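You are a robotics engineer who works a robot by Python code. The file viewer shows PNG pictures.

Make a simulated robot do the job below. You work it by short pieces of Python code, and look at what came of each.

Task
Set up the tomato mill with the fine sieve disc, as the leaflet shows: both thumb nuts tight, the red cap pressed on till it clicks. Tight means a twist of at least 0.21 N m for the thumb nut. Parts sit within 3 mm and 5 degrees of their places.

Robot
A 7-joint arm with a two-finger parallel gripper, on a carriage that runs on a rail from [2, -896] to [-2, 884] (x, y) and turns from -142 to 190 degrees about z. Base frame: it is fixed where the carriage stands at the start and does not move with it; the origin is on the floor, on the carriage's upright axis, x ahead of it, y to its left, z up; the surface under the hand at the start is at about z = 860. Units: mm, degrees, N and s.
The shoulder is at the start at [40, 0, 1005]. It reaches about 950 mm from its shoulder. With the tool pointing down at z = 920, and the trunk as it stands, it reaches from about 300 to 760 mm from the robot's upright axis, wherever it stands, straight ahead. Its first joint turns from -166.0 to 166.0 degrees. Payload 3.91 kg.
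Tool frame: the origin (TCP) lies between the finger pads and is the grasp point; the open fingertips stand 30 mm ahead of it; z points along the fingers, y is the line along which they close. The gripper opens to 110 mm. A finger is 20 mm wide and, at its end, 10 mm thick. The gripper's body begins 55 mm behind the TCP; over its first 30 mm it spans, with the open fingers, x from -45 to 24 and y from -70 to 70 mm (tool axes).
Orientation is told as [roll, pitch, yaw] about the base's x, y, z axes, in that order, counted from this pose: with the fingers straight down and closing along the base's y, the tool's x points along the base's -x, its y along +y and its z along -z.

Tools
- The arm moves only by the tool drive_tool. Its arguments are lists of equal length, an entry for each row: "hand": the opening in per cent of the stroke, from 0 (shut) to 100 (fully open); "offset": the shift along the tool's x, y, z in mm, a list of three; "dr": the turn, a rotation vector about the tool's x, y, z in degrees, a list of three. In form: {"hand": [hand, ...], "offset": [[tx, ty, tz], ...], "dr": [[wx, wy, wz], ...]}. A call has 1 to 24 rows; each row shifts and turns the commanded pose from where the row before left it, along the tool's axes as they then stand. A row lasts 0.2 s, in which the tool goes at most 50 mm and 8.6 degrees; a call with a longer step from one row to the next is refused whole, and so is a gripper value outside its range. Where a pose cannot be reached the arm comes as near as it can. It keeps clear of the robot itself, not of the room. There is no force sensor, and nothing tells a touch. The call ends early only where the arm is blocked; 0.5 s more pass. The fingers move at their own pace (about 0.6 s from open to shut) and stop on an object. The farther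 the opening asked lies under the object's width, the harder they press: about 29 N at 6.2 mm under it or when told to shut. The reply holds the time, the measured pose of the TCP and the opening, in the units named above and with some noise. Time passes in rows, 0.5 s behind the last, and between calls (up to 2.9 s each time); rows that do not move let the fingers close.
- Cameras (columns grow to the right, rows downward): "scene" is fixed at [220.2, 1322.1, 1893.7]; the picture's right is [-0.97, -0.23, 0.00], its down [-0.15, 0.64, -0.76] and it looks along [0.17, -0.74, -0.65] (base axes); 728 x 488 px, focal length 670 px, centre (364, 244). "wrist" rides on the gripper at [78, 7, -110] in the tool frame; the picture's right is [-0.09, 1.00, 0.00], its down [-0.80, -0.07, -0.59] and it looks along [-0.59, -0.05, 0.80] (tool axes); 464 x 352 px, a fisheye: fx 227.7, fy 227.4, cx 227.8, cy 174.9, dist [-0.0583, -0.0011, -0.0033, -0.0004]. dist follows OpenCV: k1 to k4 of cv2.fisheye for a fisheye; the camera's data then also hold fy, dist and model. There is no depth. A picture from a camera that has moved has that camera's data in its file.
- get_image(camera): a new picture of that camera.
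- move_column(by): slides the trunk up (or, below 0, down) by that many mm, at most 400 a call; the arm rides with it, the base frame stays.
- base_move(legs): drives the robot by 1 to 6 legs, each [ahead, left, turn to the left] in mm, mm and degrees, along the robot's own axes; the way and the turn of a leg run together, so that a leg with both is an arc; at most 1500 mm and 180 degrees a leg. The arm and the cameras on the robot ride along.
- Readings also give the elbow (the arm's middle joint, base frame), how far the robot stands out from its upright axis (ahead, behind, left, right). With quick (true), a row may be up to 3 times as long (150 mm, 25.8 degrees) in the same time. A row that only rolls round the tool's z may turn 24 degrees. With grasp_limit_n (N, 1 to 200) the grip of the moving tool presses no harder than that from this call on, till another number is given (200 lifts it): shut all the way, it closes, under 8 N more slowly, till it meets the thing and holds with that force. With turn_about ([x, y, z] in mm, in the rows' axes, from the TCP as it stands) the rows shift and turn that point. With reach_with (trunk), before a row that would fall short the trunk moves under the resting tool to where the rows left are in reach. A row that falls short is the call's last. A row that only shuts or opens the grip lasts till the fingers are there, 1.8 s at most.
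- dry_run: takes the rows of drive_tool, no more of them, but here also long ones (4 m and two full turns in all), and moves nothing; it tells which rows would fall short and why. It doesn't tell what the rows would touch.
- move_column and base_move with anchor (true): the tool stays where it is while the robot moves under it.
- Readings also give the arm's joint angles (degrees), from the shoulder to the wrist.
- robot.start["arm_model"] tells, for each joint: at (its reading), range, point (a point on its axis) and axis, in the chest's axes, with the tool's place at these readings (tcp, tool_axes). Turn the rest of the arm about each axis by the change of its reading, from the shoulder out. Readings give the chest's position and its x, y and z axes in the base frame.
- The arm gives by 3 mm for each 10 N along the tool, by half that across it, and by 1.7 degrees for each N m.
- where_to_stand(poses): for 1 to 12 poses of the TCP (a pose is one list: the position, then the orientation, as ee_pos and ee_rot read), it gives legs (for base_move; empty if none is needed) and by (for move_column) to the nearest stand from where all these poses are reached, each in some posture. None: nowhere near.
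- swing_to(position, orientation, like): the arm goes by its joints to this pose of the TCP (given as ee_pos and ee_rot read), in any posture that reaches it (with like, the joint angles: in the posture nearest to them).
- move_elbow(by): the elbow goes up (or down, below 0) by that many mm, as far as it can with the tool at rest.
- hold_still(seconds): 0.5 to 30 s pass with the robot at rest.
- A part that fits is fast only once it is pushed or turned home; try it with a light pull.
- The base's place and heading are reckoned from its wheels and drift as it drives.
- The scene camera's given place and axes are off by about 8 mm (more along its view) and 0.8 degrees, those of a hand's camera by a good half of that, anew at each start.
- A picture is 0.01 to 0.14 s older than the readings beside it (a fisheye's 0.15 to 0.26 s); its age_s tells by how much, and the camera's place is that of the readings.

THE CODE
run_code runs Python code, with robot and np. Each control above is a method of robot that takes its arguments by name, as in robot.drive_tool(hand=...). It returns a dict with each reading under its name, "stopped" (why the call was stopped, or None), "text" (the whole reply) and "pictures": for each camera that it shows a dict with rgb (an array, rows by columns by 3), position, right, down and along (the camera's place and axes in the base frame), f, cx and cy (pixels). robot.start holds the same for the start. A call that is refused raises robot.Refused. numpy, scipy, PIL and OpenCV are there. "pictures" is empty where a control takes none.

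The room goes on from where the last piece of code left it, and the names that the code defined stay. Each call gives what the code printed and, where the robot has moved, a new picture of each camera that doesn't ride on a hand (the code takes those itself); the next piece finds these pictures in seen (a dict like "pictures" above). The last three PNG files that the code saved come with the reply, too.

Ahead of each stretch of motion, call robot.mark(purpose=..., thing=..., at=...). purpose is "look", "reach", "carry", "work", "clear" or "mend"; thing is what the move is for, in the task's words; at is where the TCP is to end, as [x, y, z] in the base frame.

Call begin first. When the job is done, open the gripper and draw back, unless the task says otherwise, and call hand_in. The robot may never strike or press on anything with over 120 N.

Request:
begin()

```text
The code runs in /workdir/runs/start0.
time: 0.0
ee_pos: [391.1, 288.1, 1207.0]
ee_rot: [0.0, 0.0, 0.0]
opening: 109.8
joint angles: [-38.3, 8.4, 1.2, 81.7, -0.2, 89.9, 39.5]
elbow: [112.6, 56.7, 1374.3]
trunk travel left (down, up): [-450.0, 140.0]
robot x, y, heading: [1.1, 0.2, 0.1]
stands out: [445.0, 209.0, 1095.0, 1106.0]
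chest position: [0.0, -0.1, 1003.9]
chest axes: [[1.0, 0.0, 0.0], [0.0, 1.0, 0.0], [0.0, 0.0, 1.0]]
at 0 s; pictures: scene
```

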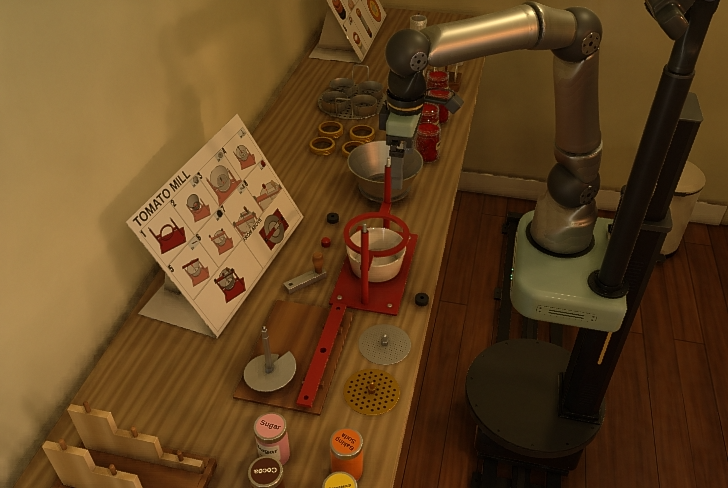

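```python
from PIL import Image
import cv2, os
print(robot.start.keys())
print(robot.start['arm_model'])
print(robot.start['text'])
s=robot.get_image(camera='scene'); w=robot.get_image(camera='wrist')
print(s.keys()); 
S=s['pictures']['scene']; W=w['pictures']['wrist']
print({k:v for k,v in S.items() if k!='rgb'}); print({k:v for k,v in W.items() if k!='rgb'})
def save(img,name,box=None,k=3):
    im=Image.fromarray(np.asarray(img).astype(np.uint8))
    if box: im=im.crop(box)
    im=im.resize((int(im.width*k),int(im.height*k)),Image.LANCZOS); im.save(name)
save(S['rgb'],'a.png',(110,100,320,350),5)
save(S['rgb'],'b.png',(220,130,460,430),4)
save(W['rgb'],'c.png',None,2.5)
```

```text
dict_keys(['stopped', 'text', 'time', 'ee_pos', 'ee_rot', 'opening', 'joint angles', 'elbow', 'trunk travel left (down, up)', 'robot x, y, heading', 'stands out', 'chest position', 'chest axes', 'pictures', 'arm_model'])
{'at': [-38.31, 8.41, 1.23, 81.72, -0.18, 89.86, 39.53], 'range': [[-164.0, 164.0], [-84.0, 118.0], [-147.0, 147.0], [2.0, 147.0], [-164.0, 164.0], [-115.0, 115.0], [-172.0, 172.0]], 'point': [[40.0, 0.0, -160.0], [40.0, 0.0, 0.0], [53.1, 10.3, 112.8], [112.4, 58.3, 370.4], [201.4, 131.5, 407.9], [390.3, 287.4, 407.4], [390.3, 287.4, 337.4]], 'axis': [[0.0, 0.0, -1.0], [-0.6199, 0.7847, 0.0], [0.1148, 0.0907, 0.9892], [-0.6364, 0.7713, 0.0031], [0.7713, 0.6364, -0.0023], [-0.6364, 0.7713, -0.0001], [0.0001, 0.0, -1.0]], 'slides': [False, False, False, False, False, False, False], 'tcp': [390.3, 287.4, 202.4], 'tool_axes': [[-1.0, 0.0, -0.0001], [0.0, 1.0, 0.0], [0.0001, 0.0, -1.0]]}
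time: 0.0
ee_pos: [391.1, 288.1, 1207.0]
ee_rot: [0.0, 0.0, 0.0]
opening: 109.8
joint angles: [-38.3, 8.4, 1.2, 81.7, -0.2, 89.9, 39.5]
elbow: [112.6, 56.7, 1374.3]
trunk travel left (down, up): [-450.0, 140.0]
robot x, y, heading: [1.1, 0.2, 0.1]
stands out: [445.0, 209.0, 1095.0, 1106.0]
chest position: [0.0, -0.1, 1003.9]
chest axes: [[1.0, 0.0, 0.0], [0.0, 1.0, 0.0], [0.0, 0.0, 1.0]]
dict_keys(['stopped', 'text', 'taken', 'pictures'])
{'position': array([ 220.2, 1322.1, 1893.7]), 'right': array([-0.9734, -0.2292,  0.    ]), 'down': array([-0.1499,  0.6368, -0.7564]), 'along': array([ 0.1733, -0.7362, -0.6542]), 'f': 670.4, 'cx': 364.0, 'cy': 244.0, 'age_s': 0.025}
{'position': array([ 312.9,  294.8, 1316.3]), 'right': array([8.850e-02, 9.961e-01, 7.000e-04]), 'down': array([ 0.8009, -0.0715,  0.5945]), 'along': array([ 0.5922, -0.0521, -0.8041]), 'f': 227.7, 'cx': 227.8, 'cy': 174.9, 'fy': 227.4, 'dist': array([-0.0583, -0.0011, -0.0033, -0.0004]), 'model': 'fisheye', 'age_s': 0.186}
at 0 s; pictures: a.png, b.png, c.png
```

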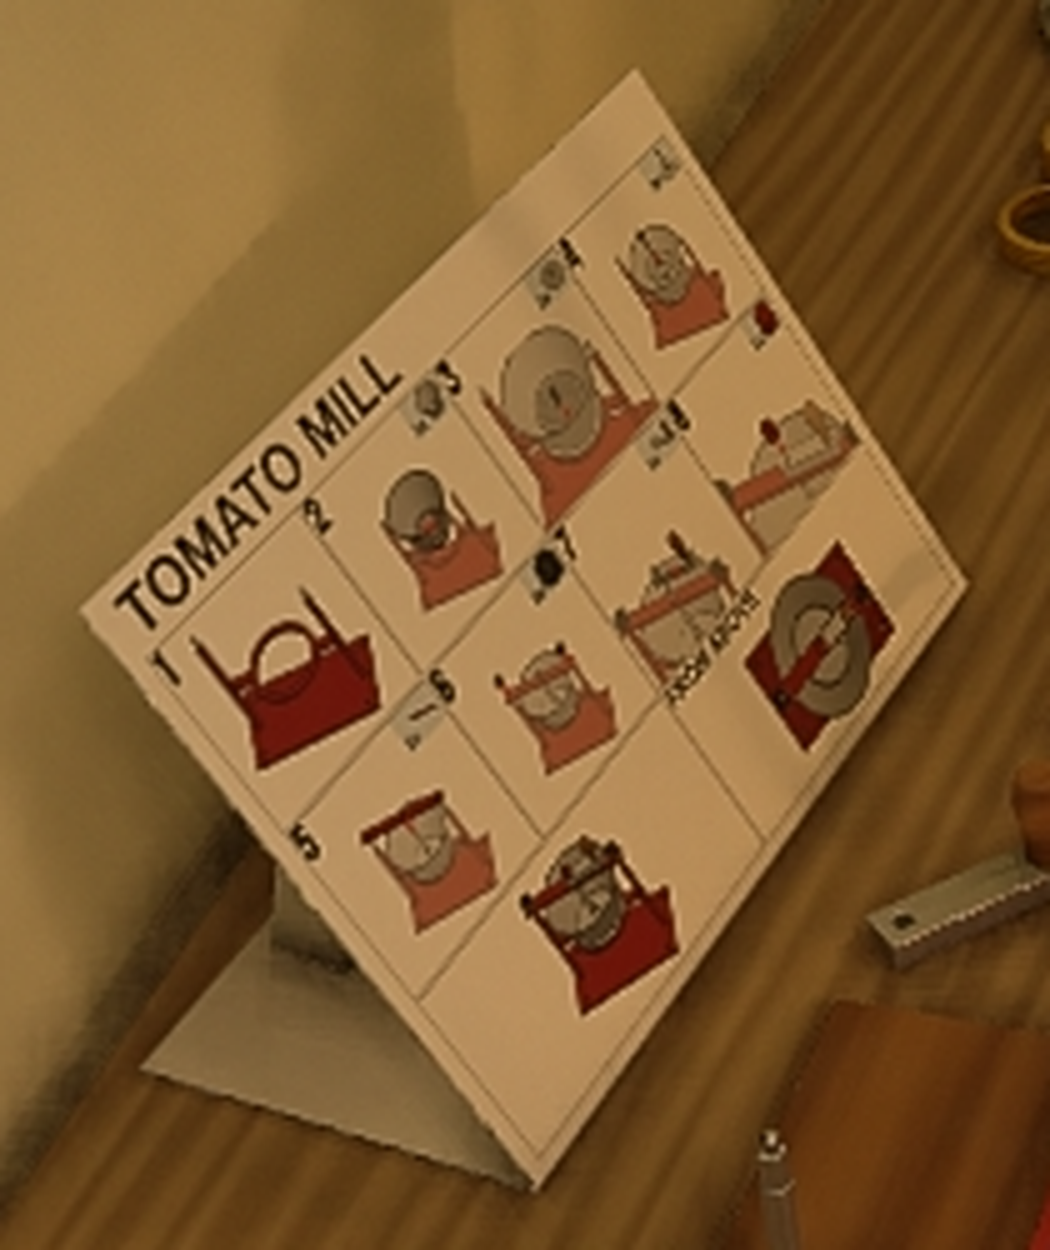

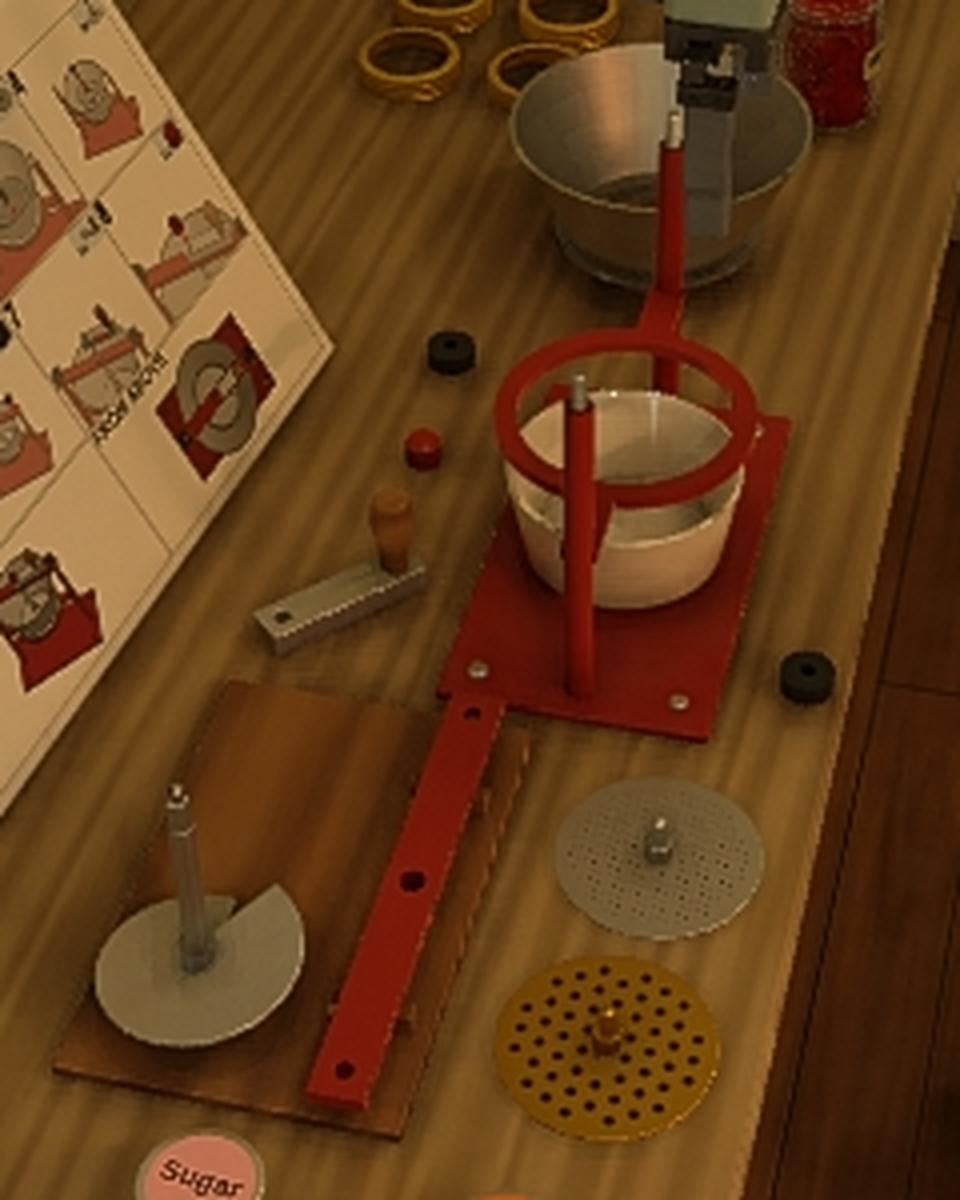

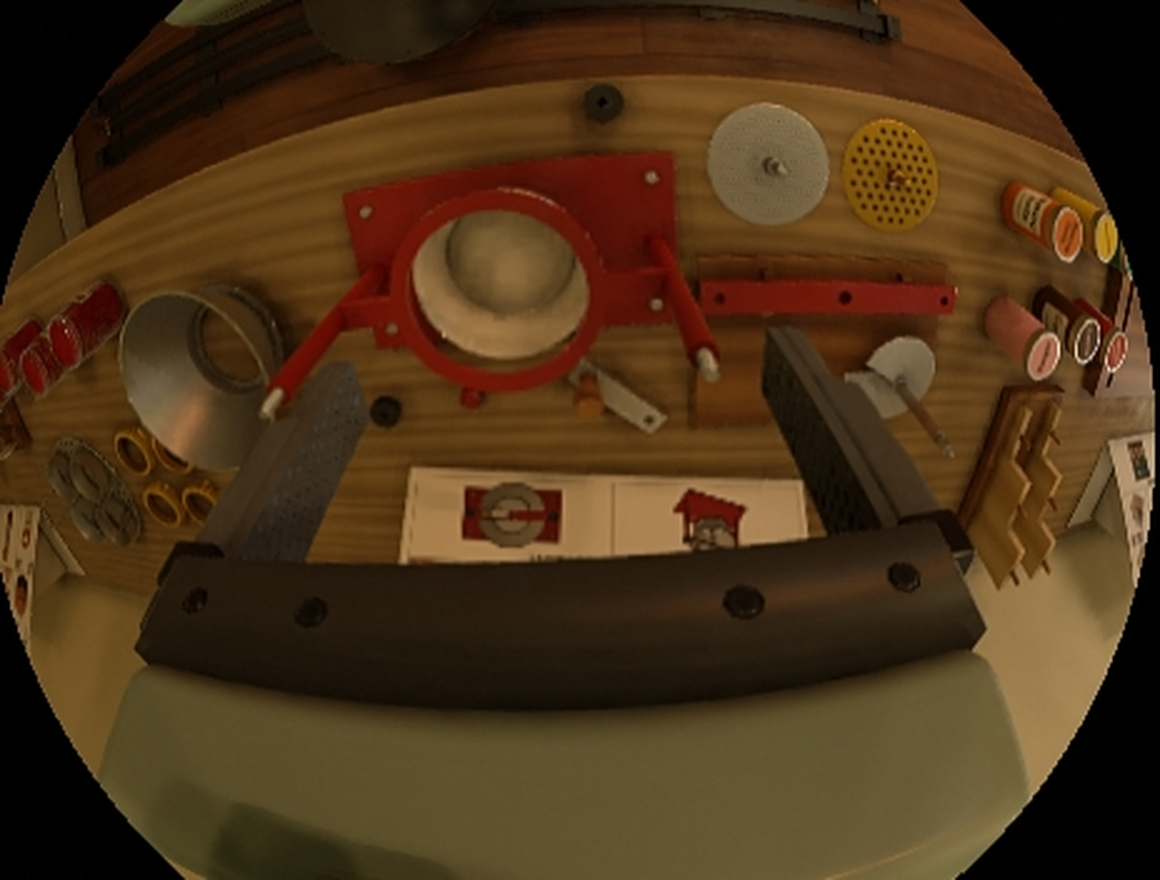

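```python
def grab(cam,n=8):
    ims=[];P=None
    for i in range(n):
        P=robot.get_image(camera=cam)['pictures'][cam]; ims.append(P['rgb'].astype(np.float32))
    P=dict(P); P['rgb']=np.mean(ims,0); P['ims']=ims
    return P
S0=grab('scene',16); W0=grab('wrist',16)
print(np.std(S0['ims'],0).mean(), np.std(W0['ims'],0).mean())
def gam(img,g=0.7,gain=(1,1.12,1.45)):
    x=np.clip(np.asarray(img,float)*np.array(gain)/255,0,1)
    return (255*x**g)
src=np.float32([[110+80/5,100+608/5],[110+636/5,100+68/5],[110+968/5,100+582/5],[110+537/5,100+1190/5]])-0.5
dst=np.float32([[0,0],[1500,0],[1500,1200],[0,1200]])
H=cv2.getPerspectiveTransform(src,dst)
r=cv2.warpPerspective(S0['rgb'],H,(1500,1200),flags=cv2.INTER_LANCZOS4)
save(gam(r,0.8),'a.png',None,1)
save(gam(W0['rgb']),'b.png',(30,20,260,200),6)
save(gam(W0['rgb']),'c.png',(200,20,430,230),6)
```

```text
0.7358517 3.2971394
at 0 s; pictures: a.png, b.png, c.png
```

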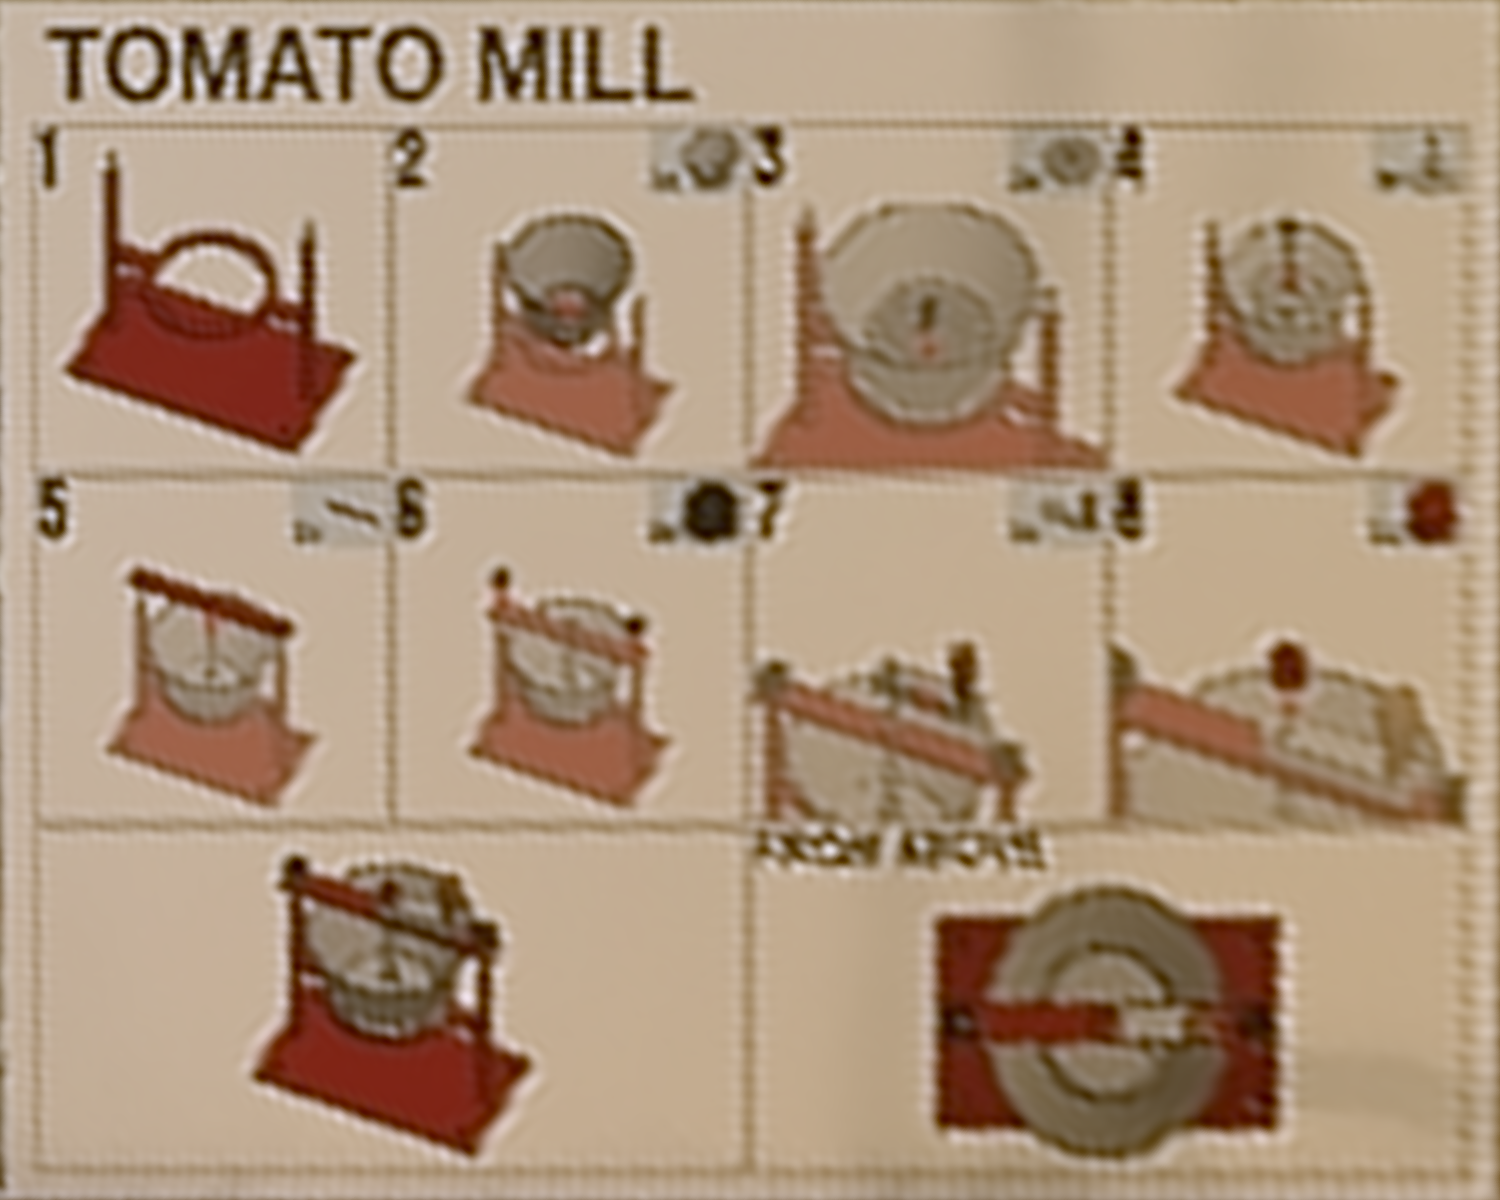

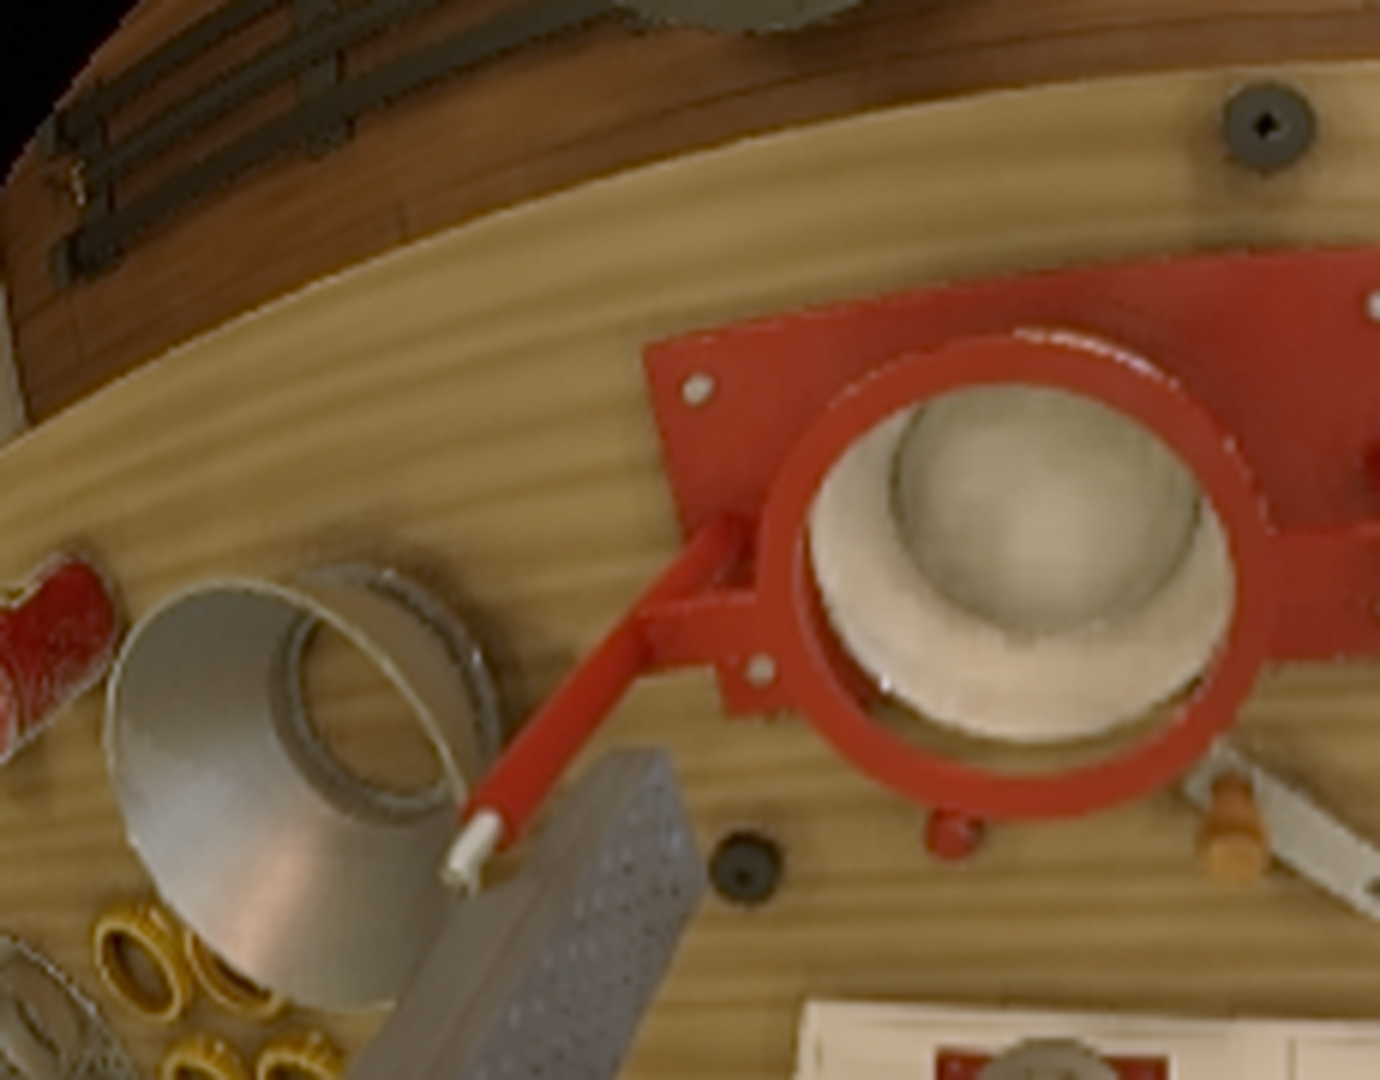

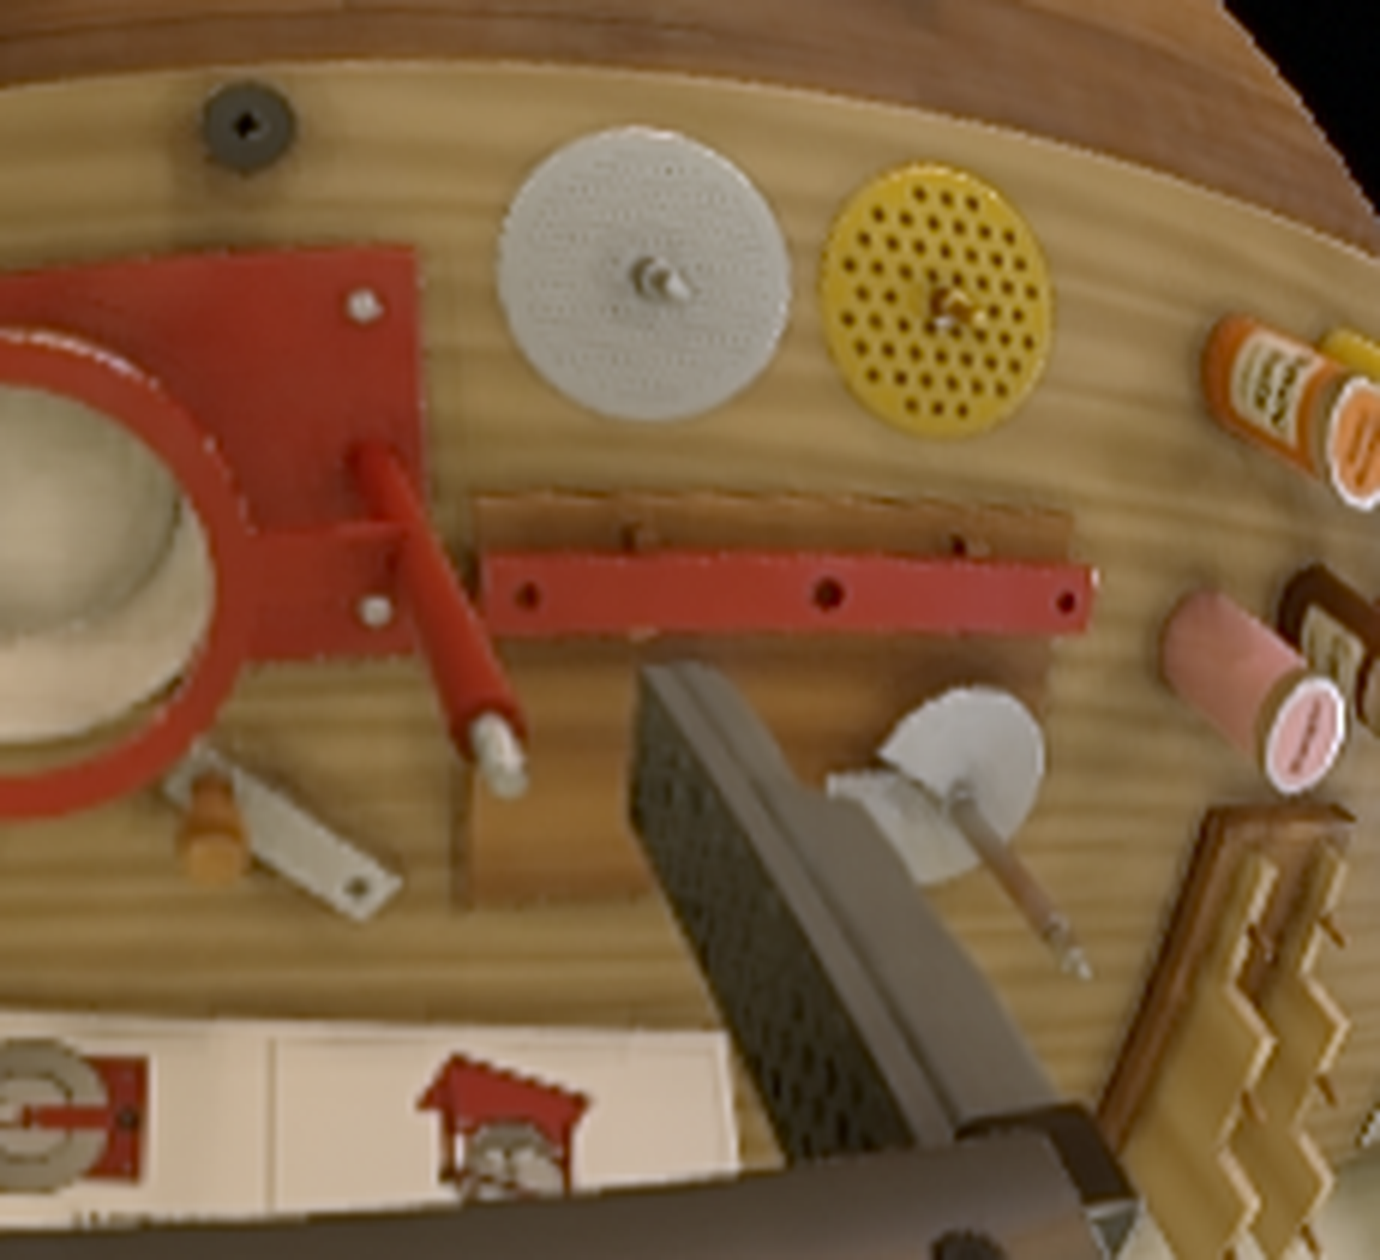

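```python
from scipy.spatial.transform import Rotation as Rot
from scipy.optimize import least_squares
R0=np.diag([-1.,1,-1])
def Rof(rpy): return Rot.from_euler('xyz',rpy,degrees=True).as_matrix()@R0
def rpyof(R): return Rot.from_matrix(R@R0).as_euler('xyz',degrees=True)
def camR(P): 
    M=np.array([P['right'],P['down'],P['along']],float).T
    u,_,vt=np.linalg.svd(M); return u@vt
def proj(P,X):
    X=np.atleast_2d(np.asarray(X,float)); c=(X-P['position'])@camR(P)
    if P.get('model')=='fisheye':
        r=np.hypot(c[:,0],c[:,1])+1e-12; th=np.arctan2(r,c[:,2]); k=P['dist']
        td=th*(1+k[0]*th**2+k[1]*th**4+k[2]*th**6+k[3]*th**8)
        return np.c_[P['cx']+P['f']*td*c[:,0]/r,P['cy']+P['fy']*td*c[:,1]/r]
    return np.c_[P['cx']+P['f']*c[:,0]/c[:,2],P['cy']+P['f']*c[:,1]/c[:,2]]
def ray(P,uv):
    uv=np.atleast_2d(np.asarray(uv,float))
    if P.get('model')=='fisheye':
        a=(uv[:,0]-P['cx'])/P['f']; b=(uv[:,1]-P['cy'])/P['fy']; td=np.hypot(a,b)+1e-12; th=td.copy(); k=P['dist']
        for i in range(20): th=td/(1+k[0]*th**2+k[1]*th**4+k[2]*th**6+k[3]*th**8)
        c=np.c_[np.sin(th)*a/td,np.sin(th)*b/td,np.cos(th)]
    else:
        c=np.c_[(uv[:,0]-P['cx'])/P['f'],(uv[:,1]-P['cy'])/P['f'],np.ones(len(uv))]; c/=np.linalg.norm(c,axis=1)[:,None]
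    return c@camR(P).T
def onz(P,uv,z):
    d=ray(P,uv); t=(z-P['position'][2])/d[:,2]; return (P['position']+d*t[:,None]).squeeze()
def tri(obs):
    A=np.zeros((3,3));b=np.zeros(3)
    for P,uv in obs:
        d=ray(P,uv)[0]; M=np.eye(3)-np.outer(d,d); A+=M; b+=M@P['position']
    X=np.linalg.solve(A,b); return X,[np.round(proj(P,X)[0]-uv,1) for P,uv in obs]
np.set_printoptions(precision=2,suppress=True,linewidth=160)
from PIL import ImageDraw
def view(P,name,box,k=6,pts=None,g=0.7,grid=10,lines=None):
    im=Image.fromarray(gam(P['rgb'],g).astype(np.uint8)).crop(box)
    im=im.resize((int(im.width*k),int(im.height*k)),Image.BICUBIC); d=ImageDraw.Draw(im)
    f=lambda u,v:((u-box[0]+.5)*k,(v-box[1]+.5)*k)
    if grid:
        for u in range((box[0]//grid+1)*grid,box[2],grid):
            x=f(u,0)[0]; d.line([x,0,x,8],fill=(0,255,255)); d.text((x-8,9),str(u),fill=(0,255,255))
            for v in range((box[1]//grid+1)*grid,box[3],grid):
                x,y=f(u,v); d.point([(x,y),(x+1,y),(x,y+1),(x+1,y+1)],fill=(0,255,255))
        for v in range((box[1]//grid+1)*grid,box[3],grid):
            y=f(0,v)[1]; d.line([0,y,8,y],fill=(0,255,255)); d.text((9,y-5),str(v),fill=(0,255,255))
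    if pts is not None:
        for u,v in np.atleast_2d(pts):
            x,y=f(u,v); d.ellipse([x-1.5,y-1.5,x+1.5,y+1.5],fill=(0,255,0))
    if lines is not None:
        for L in lines: d.line([f(u,v) for u,v in L],fill=(0,255,0),width=1)
    im.save(name)
view(S0,'a.png',(300,130,440,320),7)
view(S0,'b.png',(225,250,435,425),7)
```

```text
at 0 s; pictures: a.png, b.png
```

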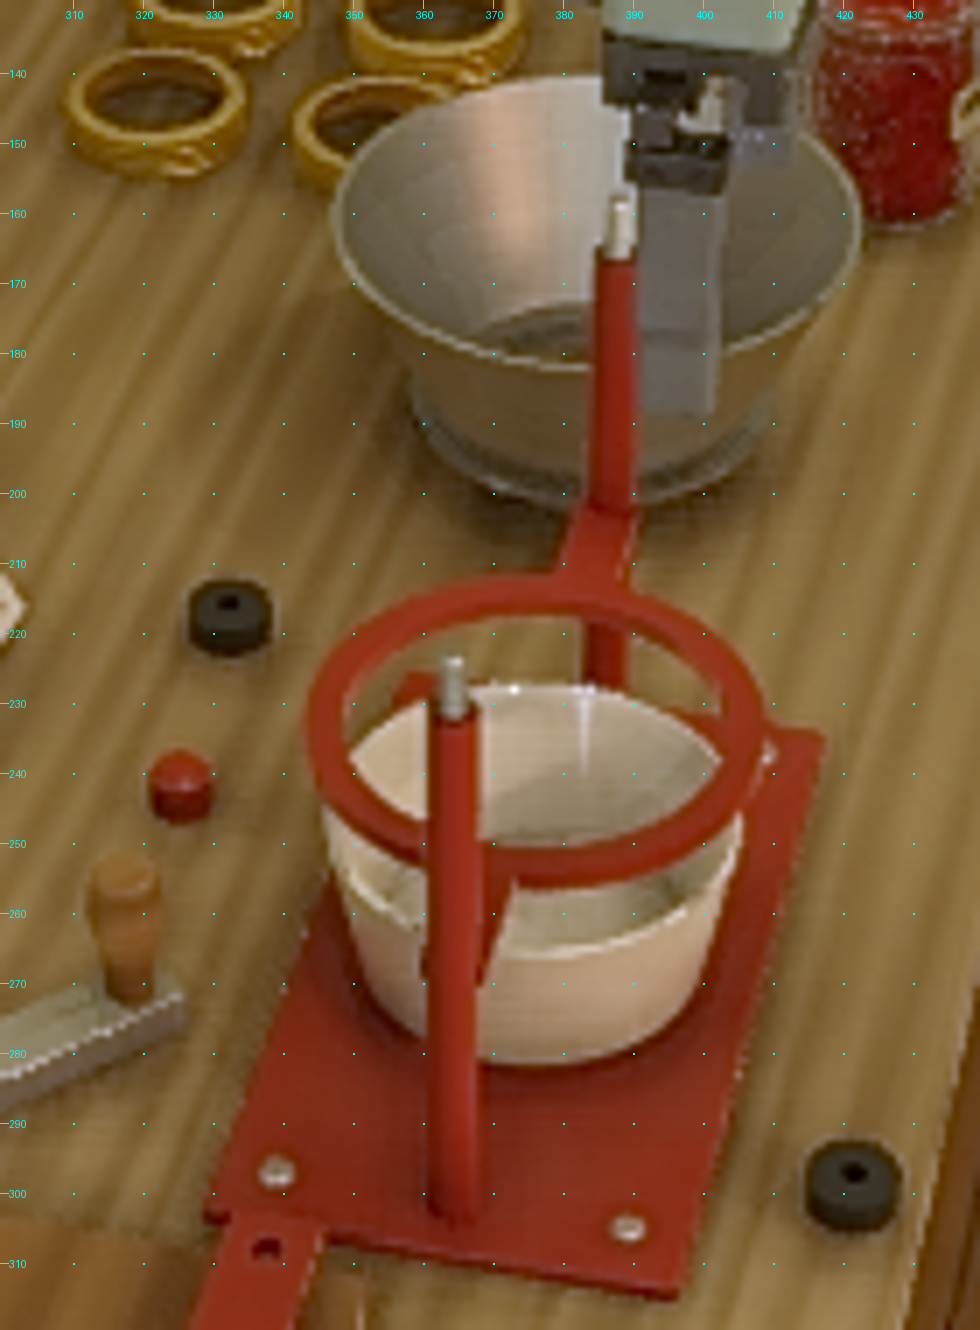

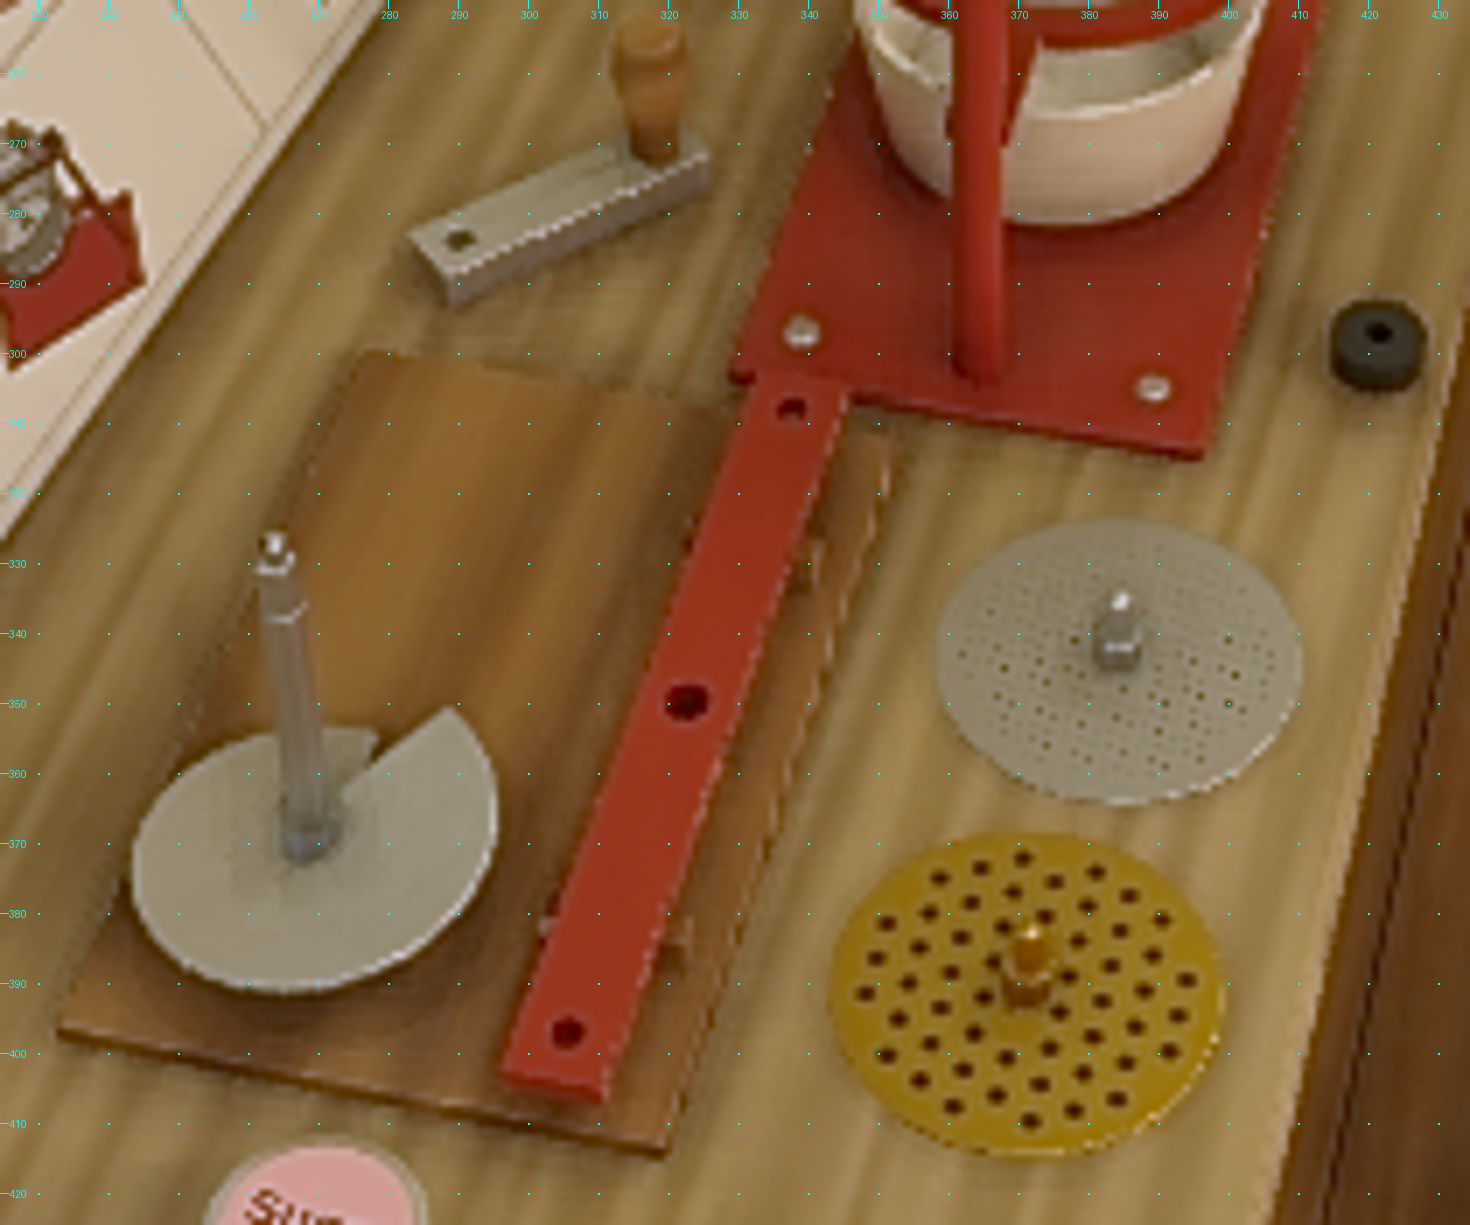

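```python
view(W0,'a.png',(40,60,200,200),8)
view(W0,'b.png',(220,25,390,195),8)
```

```text
at 0 s; pictures: a.png, b.png
```

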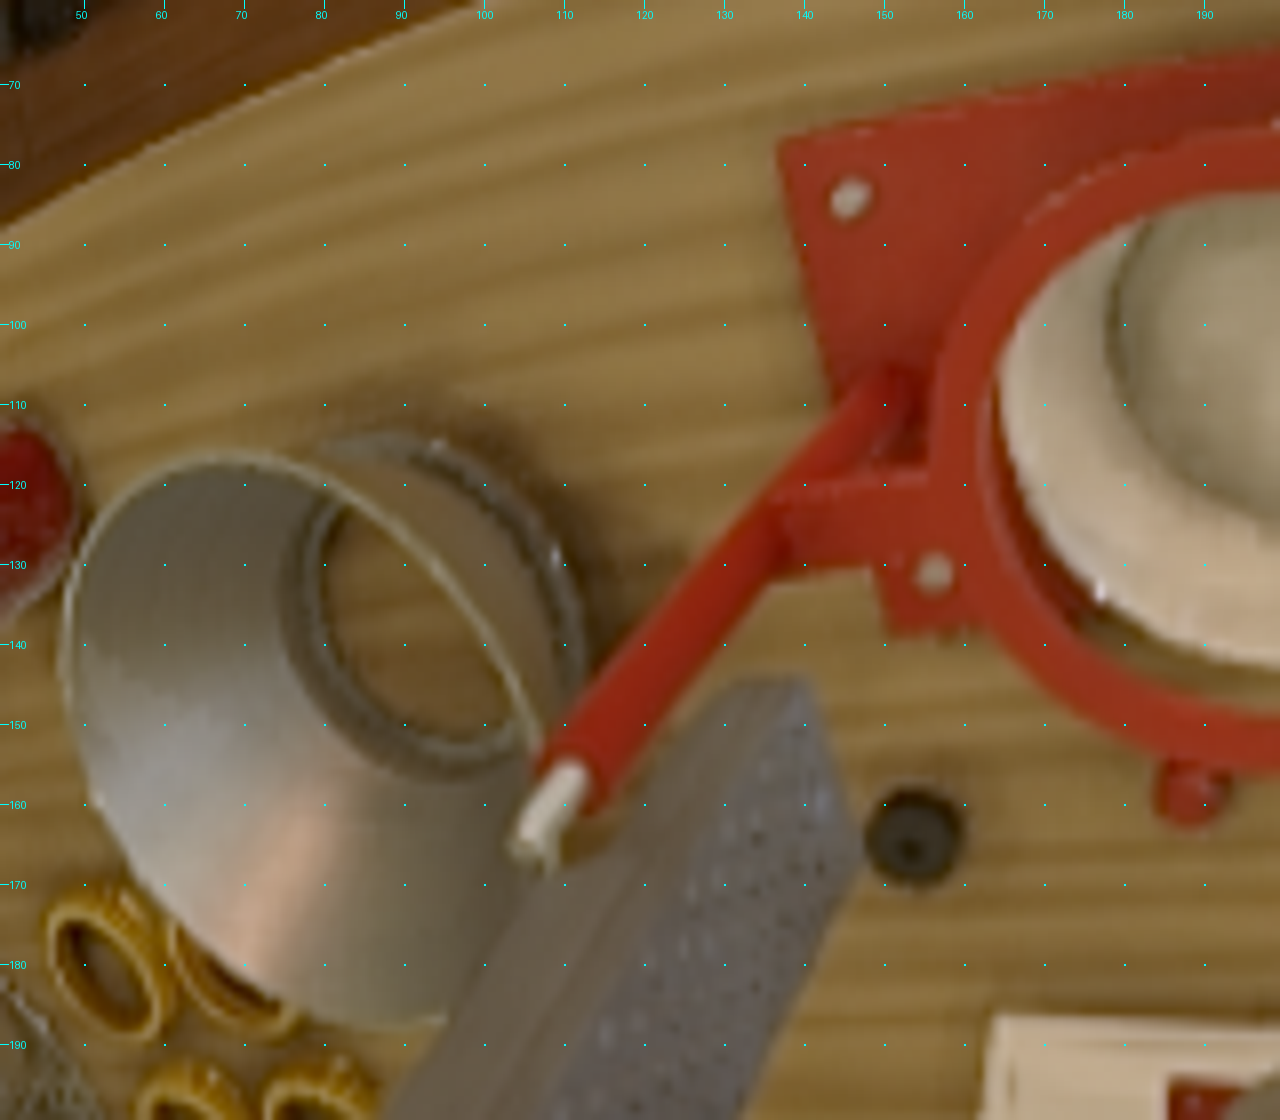

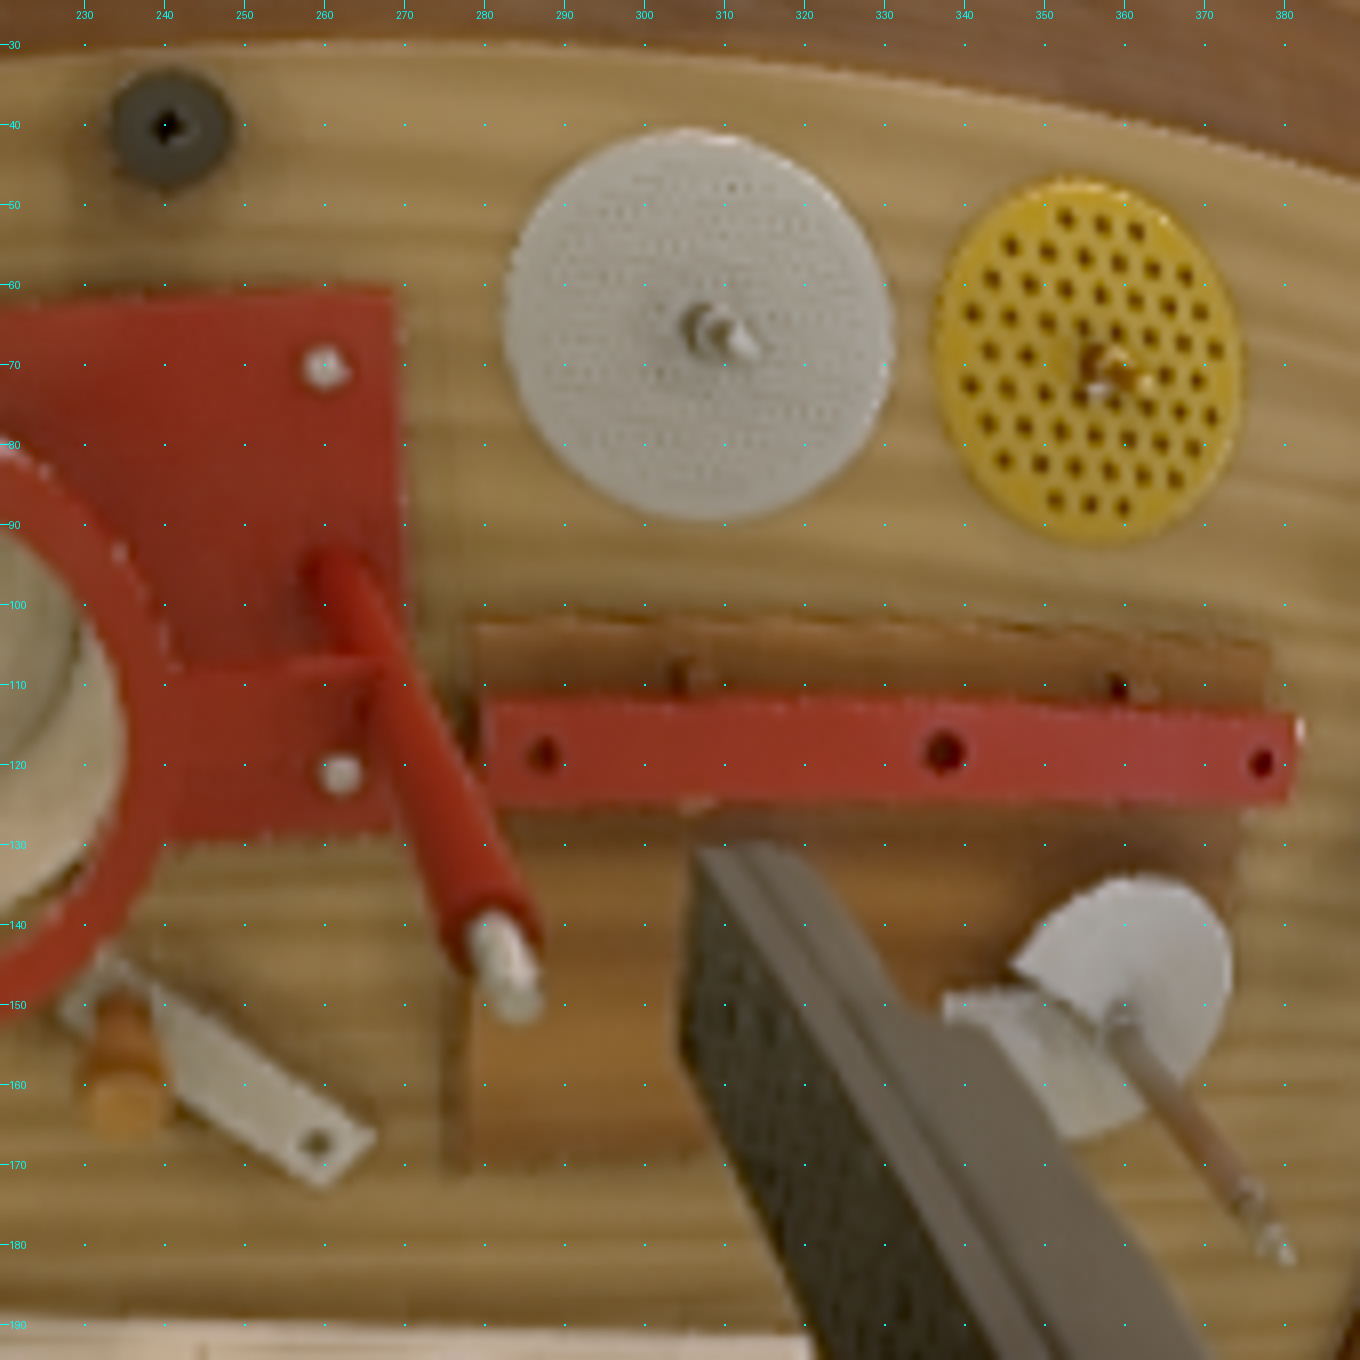

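```python
pts={ # scene, wrist0
'nutA':((421.4,297.1),(240.3,40.1)),
'nutB':((332.1,215.6),(153.3,165.3)),
'screw1':((389.2,304.7),(260.0,70.3)),
'screw2':((339.0,296.6),(262.0,121.2)),
'corner1':((396.3,313.9),(268.7,60.6)),
'corner3':((417.2,234.5),(136.5,77.3)),
'barh1':((337.5,307.7),(287.4,118.7)),
'barh2':((322.5,349.7),(337.4,118.4)),
'barh3':((305.5,397.0),(377.0,119.8)),
'crankh':((290.1,283.7),(259.1,167.2)),
'knobtop':((317.3,254.5),(235.0,162.5)),
'studLtip':((364.3,224.0),(284.2,149.3)),
'studRtip':((388.3,158.6),(106.0,165.2)),
'studLbase':((364.3,231.2),(280.7,141.8)),
'studRbase':((387.7,165.5),(111.0,156.5)),
'disctip':((384.6,334.8),(313.2,68.2)),
'gdisctip':((371.8,382.0),(362.6,72.0)),
'rotortip':((263.7,326.3),(380.7,181.7)),
'captop':((325.4,239.5),(187.7,160.0)),
'bladec':((288.7,350.5),(345.7,145.0)),
'crankc1':((282.8,283.2),(259.6,173.0)),
'crankc2':((288.3,289.0),(266.6,166.3)),
'boardc':((319.3,414.0),(378.5,105.3)),
}
T0={}
for k,(a,b) in pts.items():
    X,e=tri([(S0,a),(W0,b)]); T0[k]=X; print(k,X,e)
def circ(c,r,n=72):
    t=np.linspace(0,2*np.pi,n); return np.c_[c[0]+r*np.cos(t),c[1]+r*np.sin(t),np.full(n,c[2])]
def fitcirc(obs,x0,fixz=None):
    def res(x):
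        out=[]
        z=x[2] if fixz is None else fixz
        for P,uv in obs:
            X=np.atleast_2d(onz(P,uv,z)); out+=list(np.hypot(X[:,0]-x[0],X[:,1]-x[1])-x[3])
        if fixz is not None: out.append(x[2]-fixz)
        return out
    r=least_squares(res,x0); return r.x,np.std(r.fun)
hs=[(347.5,161),(350,153),(360,145),(370,141.7),(380,140.4),(421.8,161),(419,154),(420,168),(410,177),(380,182),(370,180.7),(360,177),(350,168.3)]
hw=[(47.3,140),(50,128.3),(60,118.3),(70,116.5),(80,119.7),(90,126.5),(100,139),(50,155),(60,173.5),(70,182.3),(80,186.7),(90,188)]
print('hopper rim',fitcirc([(S0,hs),(W0,hw)],[400,0,950,85]))
rs=[(343,233),(350,220.5),(360,214.3),(370,211.6),(376,211.2),(390,213),(400,218),(408.8,232)]
rw=[(155.3,115),(160,95.5),(170,84.3),(180,78.5),(190,75.6),(160,135),(170,146.5),(180,153),(241.5,118),(238,100),(230,85.5),(230,146)]
print('ring out',fitcirc([(S0,rs),(W0,rw)],[400,250,950,70]))
ds=[(358.2,344),(410.5,344),(384,323.7),(385,364.5),(365,330),(403,329.5),(366,358.5),(404,358)]
dw=[(282.3,65),(331.2,67),(306,40.5),(308,89.5),(290,46.8),(324,49),(290,82.5),(324,83.5)]
print('disc',fitcirc([(S0,ds),(W0,dw)],[350,450,860,50]))
```

```text
nutA [329.79 317.19 876.46] [array([0.8, 0.1]), array([0.1, 0.8])]
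nutB [591.72  88.2  874.3 ] [array([-0.3, -0.4]), array([ 0.1, -0.5])]
screw1 [393.68 350.89 872.21] [array([0.3, 0.1]), array([0. , 0.3])]
screw2 [504.46 350.98 871.68] [array([-0.3, -0.2]), array([ 0. , -0.4])]
corner1 [374.41 369.76 868.27] [array([0.4, 0.1]), array([0. , 0.4])]
corner3 [376.69  94.91 859.19] [array([0.6, 0.1]), array([0.1, 0.6])]
barh1 [493.24 401.78 891.55] [array([-0.1, -0.1]), array([ 0. , -0.2])]
barh2 [492.5  517.89 893.46] [array([-0.4, -0.2]), array([ 0. , -0.3])]
barh3 [491.72 632.56 895.52] [array([-0.5, -0.3]), array([ 0. , -0.4])]
crankh [617.26 342.17 877.99] [array([-0.7, -0.7]), array([ 0.1, -0.9])]
knobtop [569.19 287.4  924.63] [array([-0.5, -0.5]), array([ 0.1, -0.7])]
studLtip [ 449.92  351.17 1083.1 ] [array([-0.9, -0.7]), array([ 0.2, -1.7])]
studRtip [ 452.68  110.65 1077.83] [array([-0.8, -1.1]), array([ 0.6, -2.1])]
studLbase [ 449.91  350.55 1064.4 ] [array([-0.8, -0.6]), array([ 0.2, -1.5])]
studRbase [ 453.11  108.4  1056.51] [array([-0.4, -0.5]), array([ 0.2, -0.9])]
disctip [383.32 453.86 893.9 ] [array([-0.2, -0.1]), array([-0. , -0.2])]
gdisctip [381.37 572.68 895.04] [array([0.3, 0.1]), array([0. , 0.2])]
rotortip [ 575.5   588.59 1017.23] [array([-1.1, -1. ]), array([ 0.2, -1.2])]
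captop [584.38 177.71 874.17] [array([-0.7, -0.7]), array([ 0.2, -1. ])]
bladec [552.25 543.97 905.97] [array([-0.8, -0.5]), array([ 0.1, -0.8])]
crankc1 [633.9  343.41 877.57] [array([-0.9, -0.9]), array([ 0.2, -1.1])]
crankc2 [615.43 359.85 879.2 ] [array([-0.7, -0.6]), array([ 0.1, -0.9])]
boardc [462.18 647.33 873.56] [array([-0.3, -0.1]), array([ 0. , -0.2])]
hopper rim (array([497.62, -79.89, 941.58,  96.85]), np.float64(3.175098495154555))
ring out (array([450.22, 231.92, 963.  ,  74.62]), np.float64(2.086546914255033))
disc (array([382.92, 452.19, 866.21,  53.75]), np.float64(0.9224067291274333))
at 0 s; pictures: none, as the robot has not moved
```

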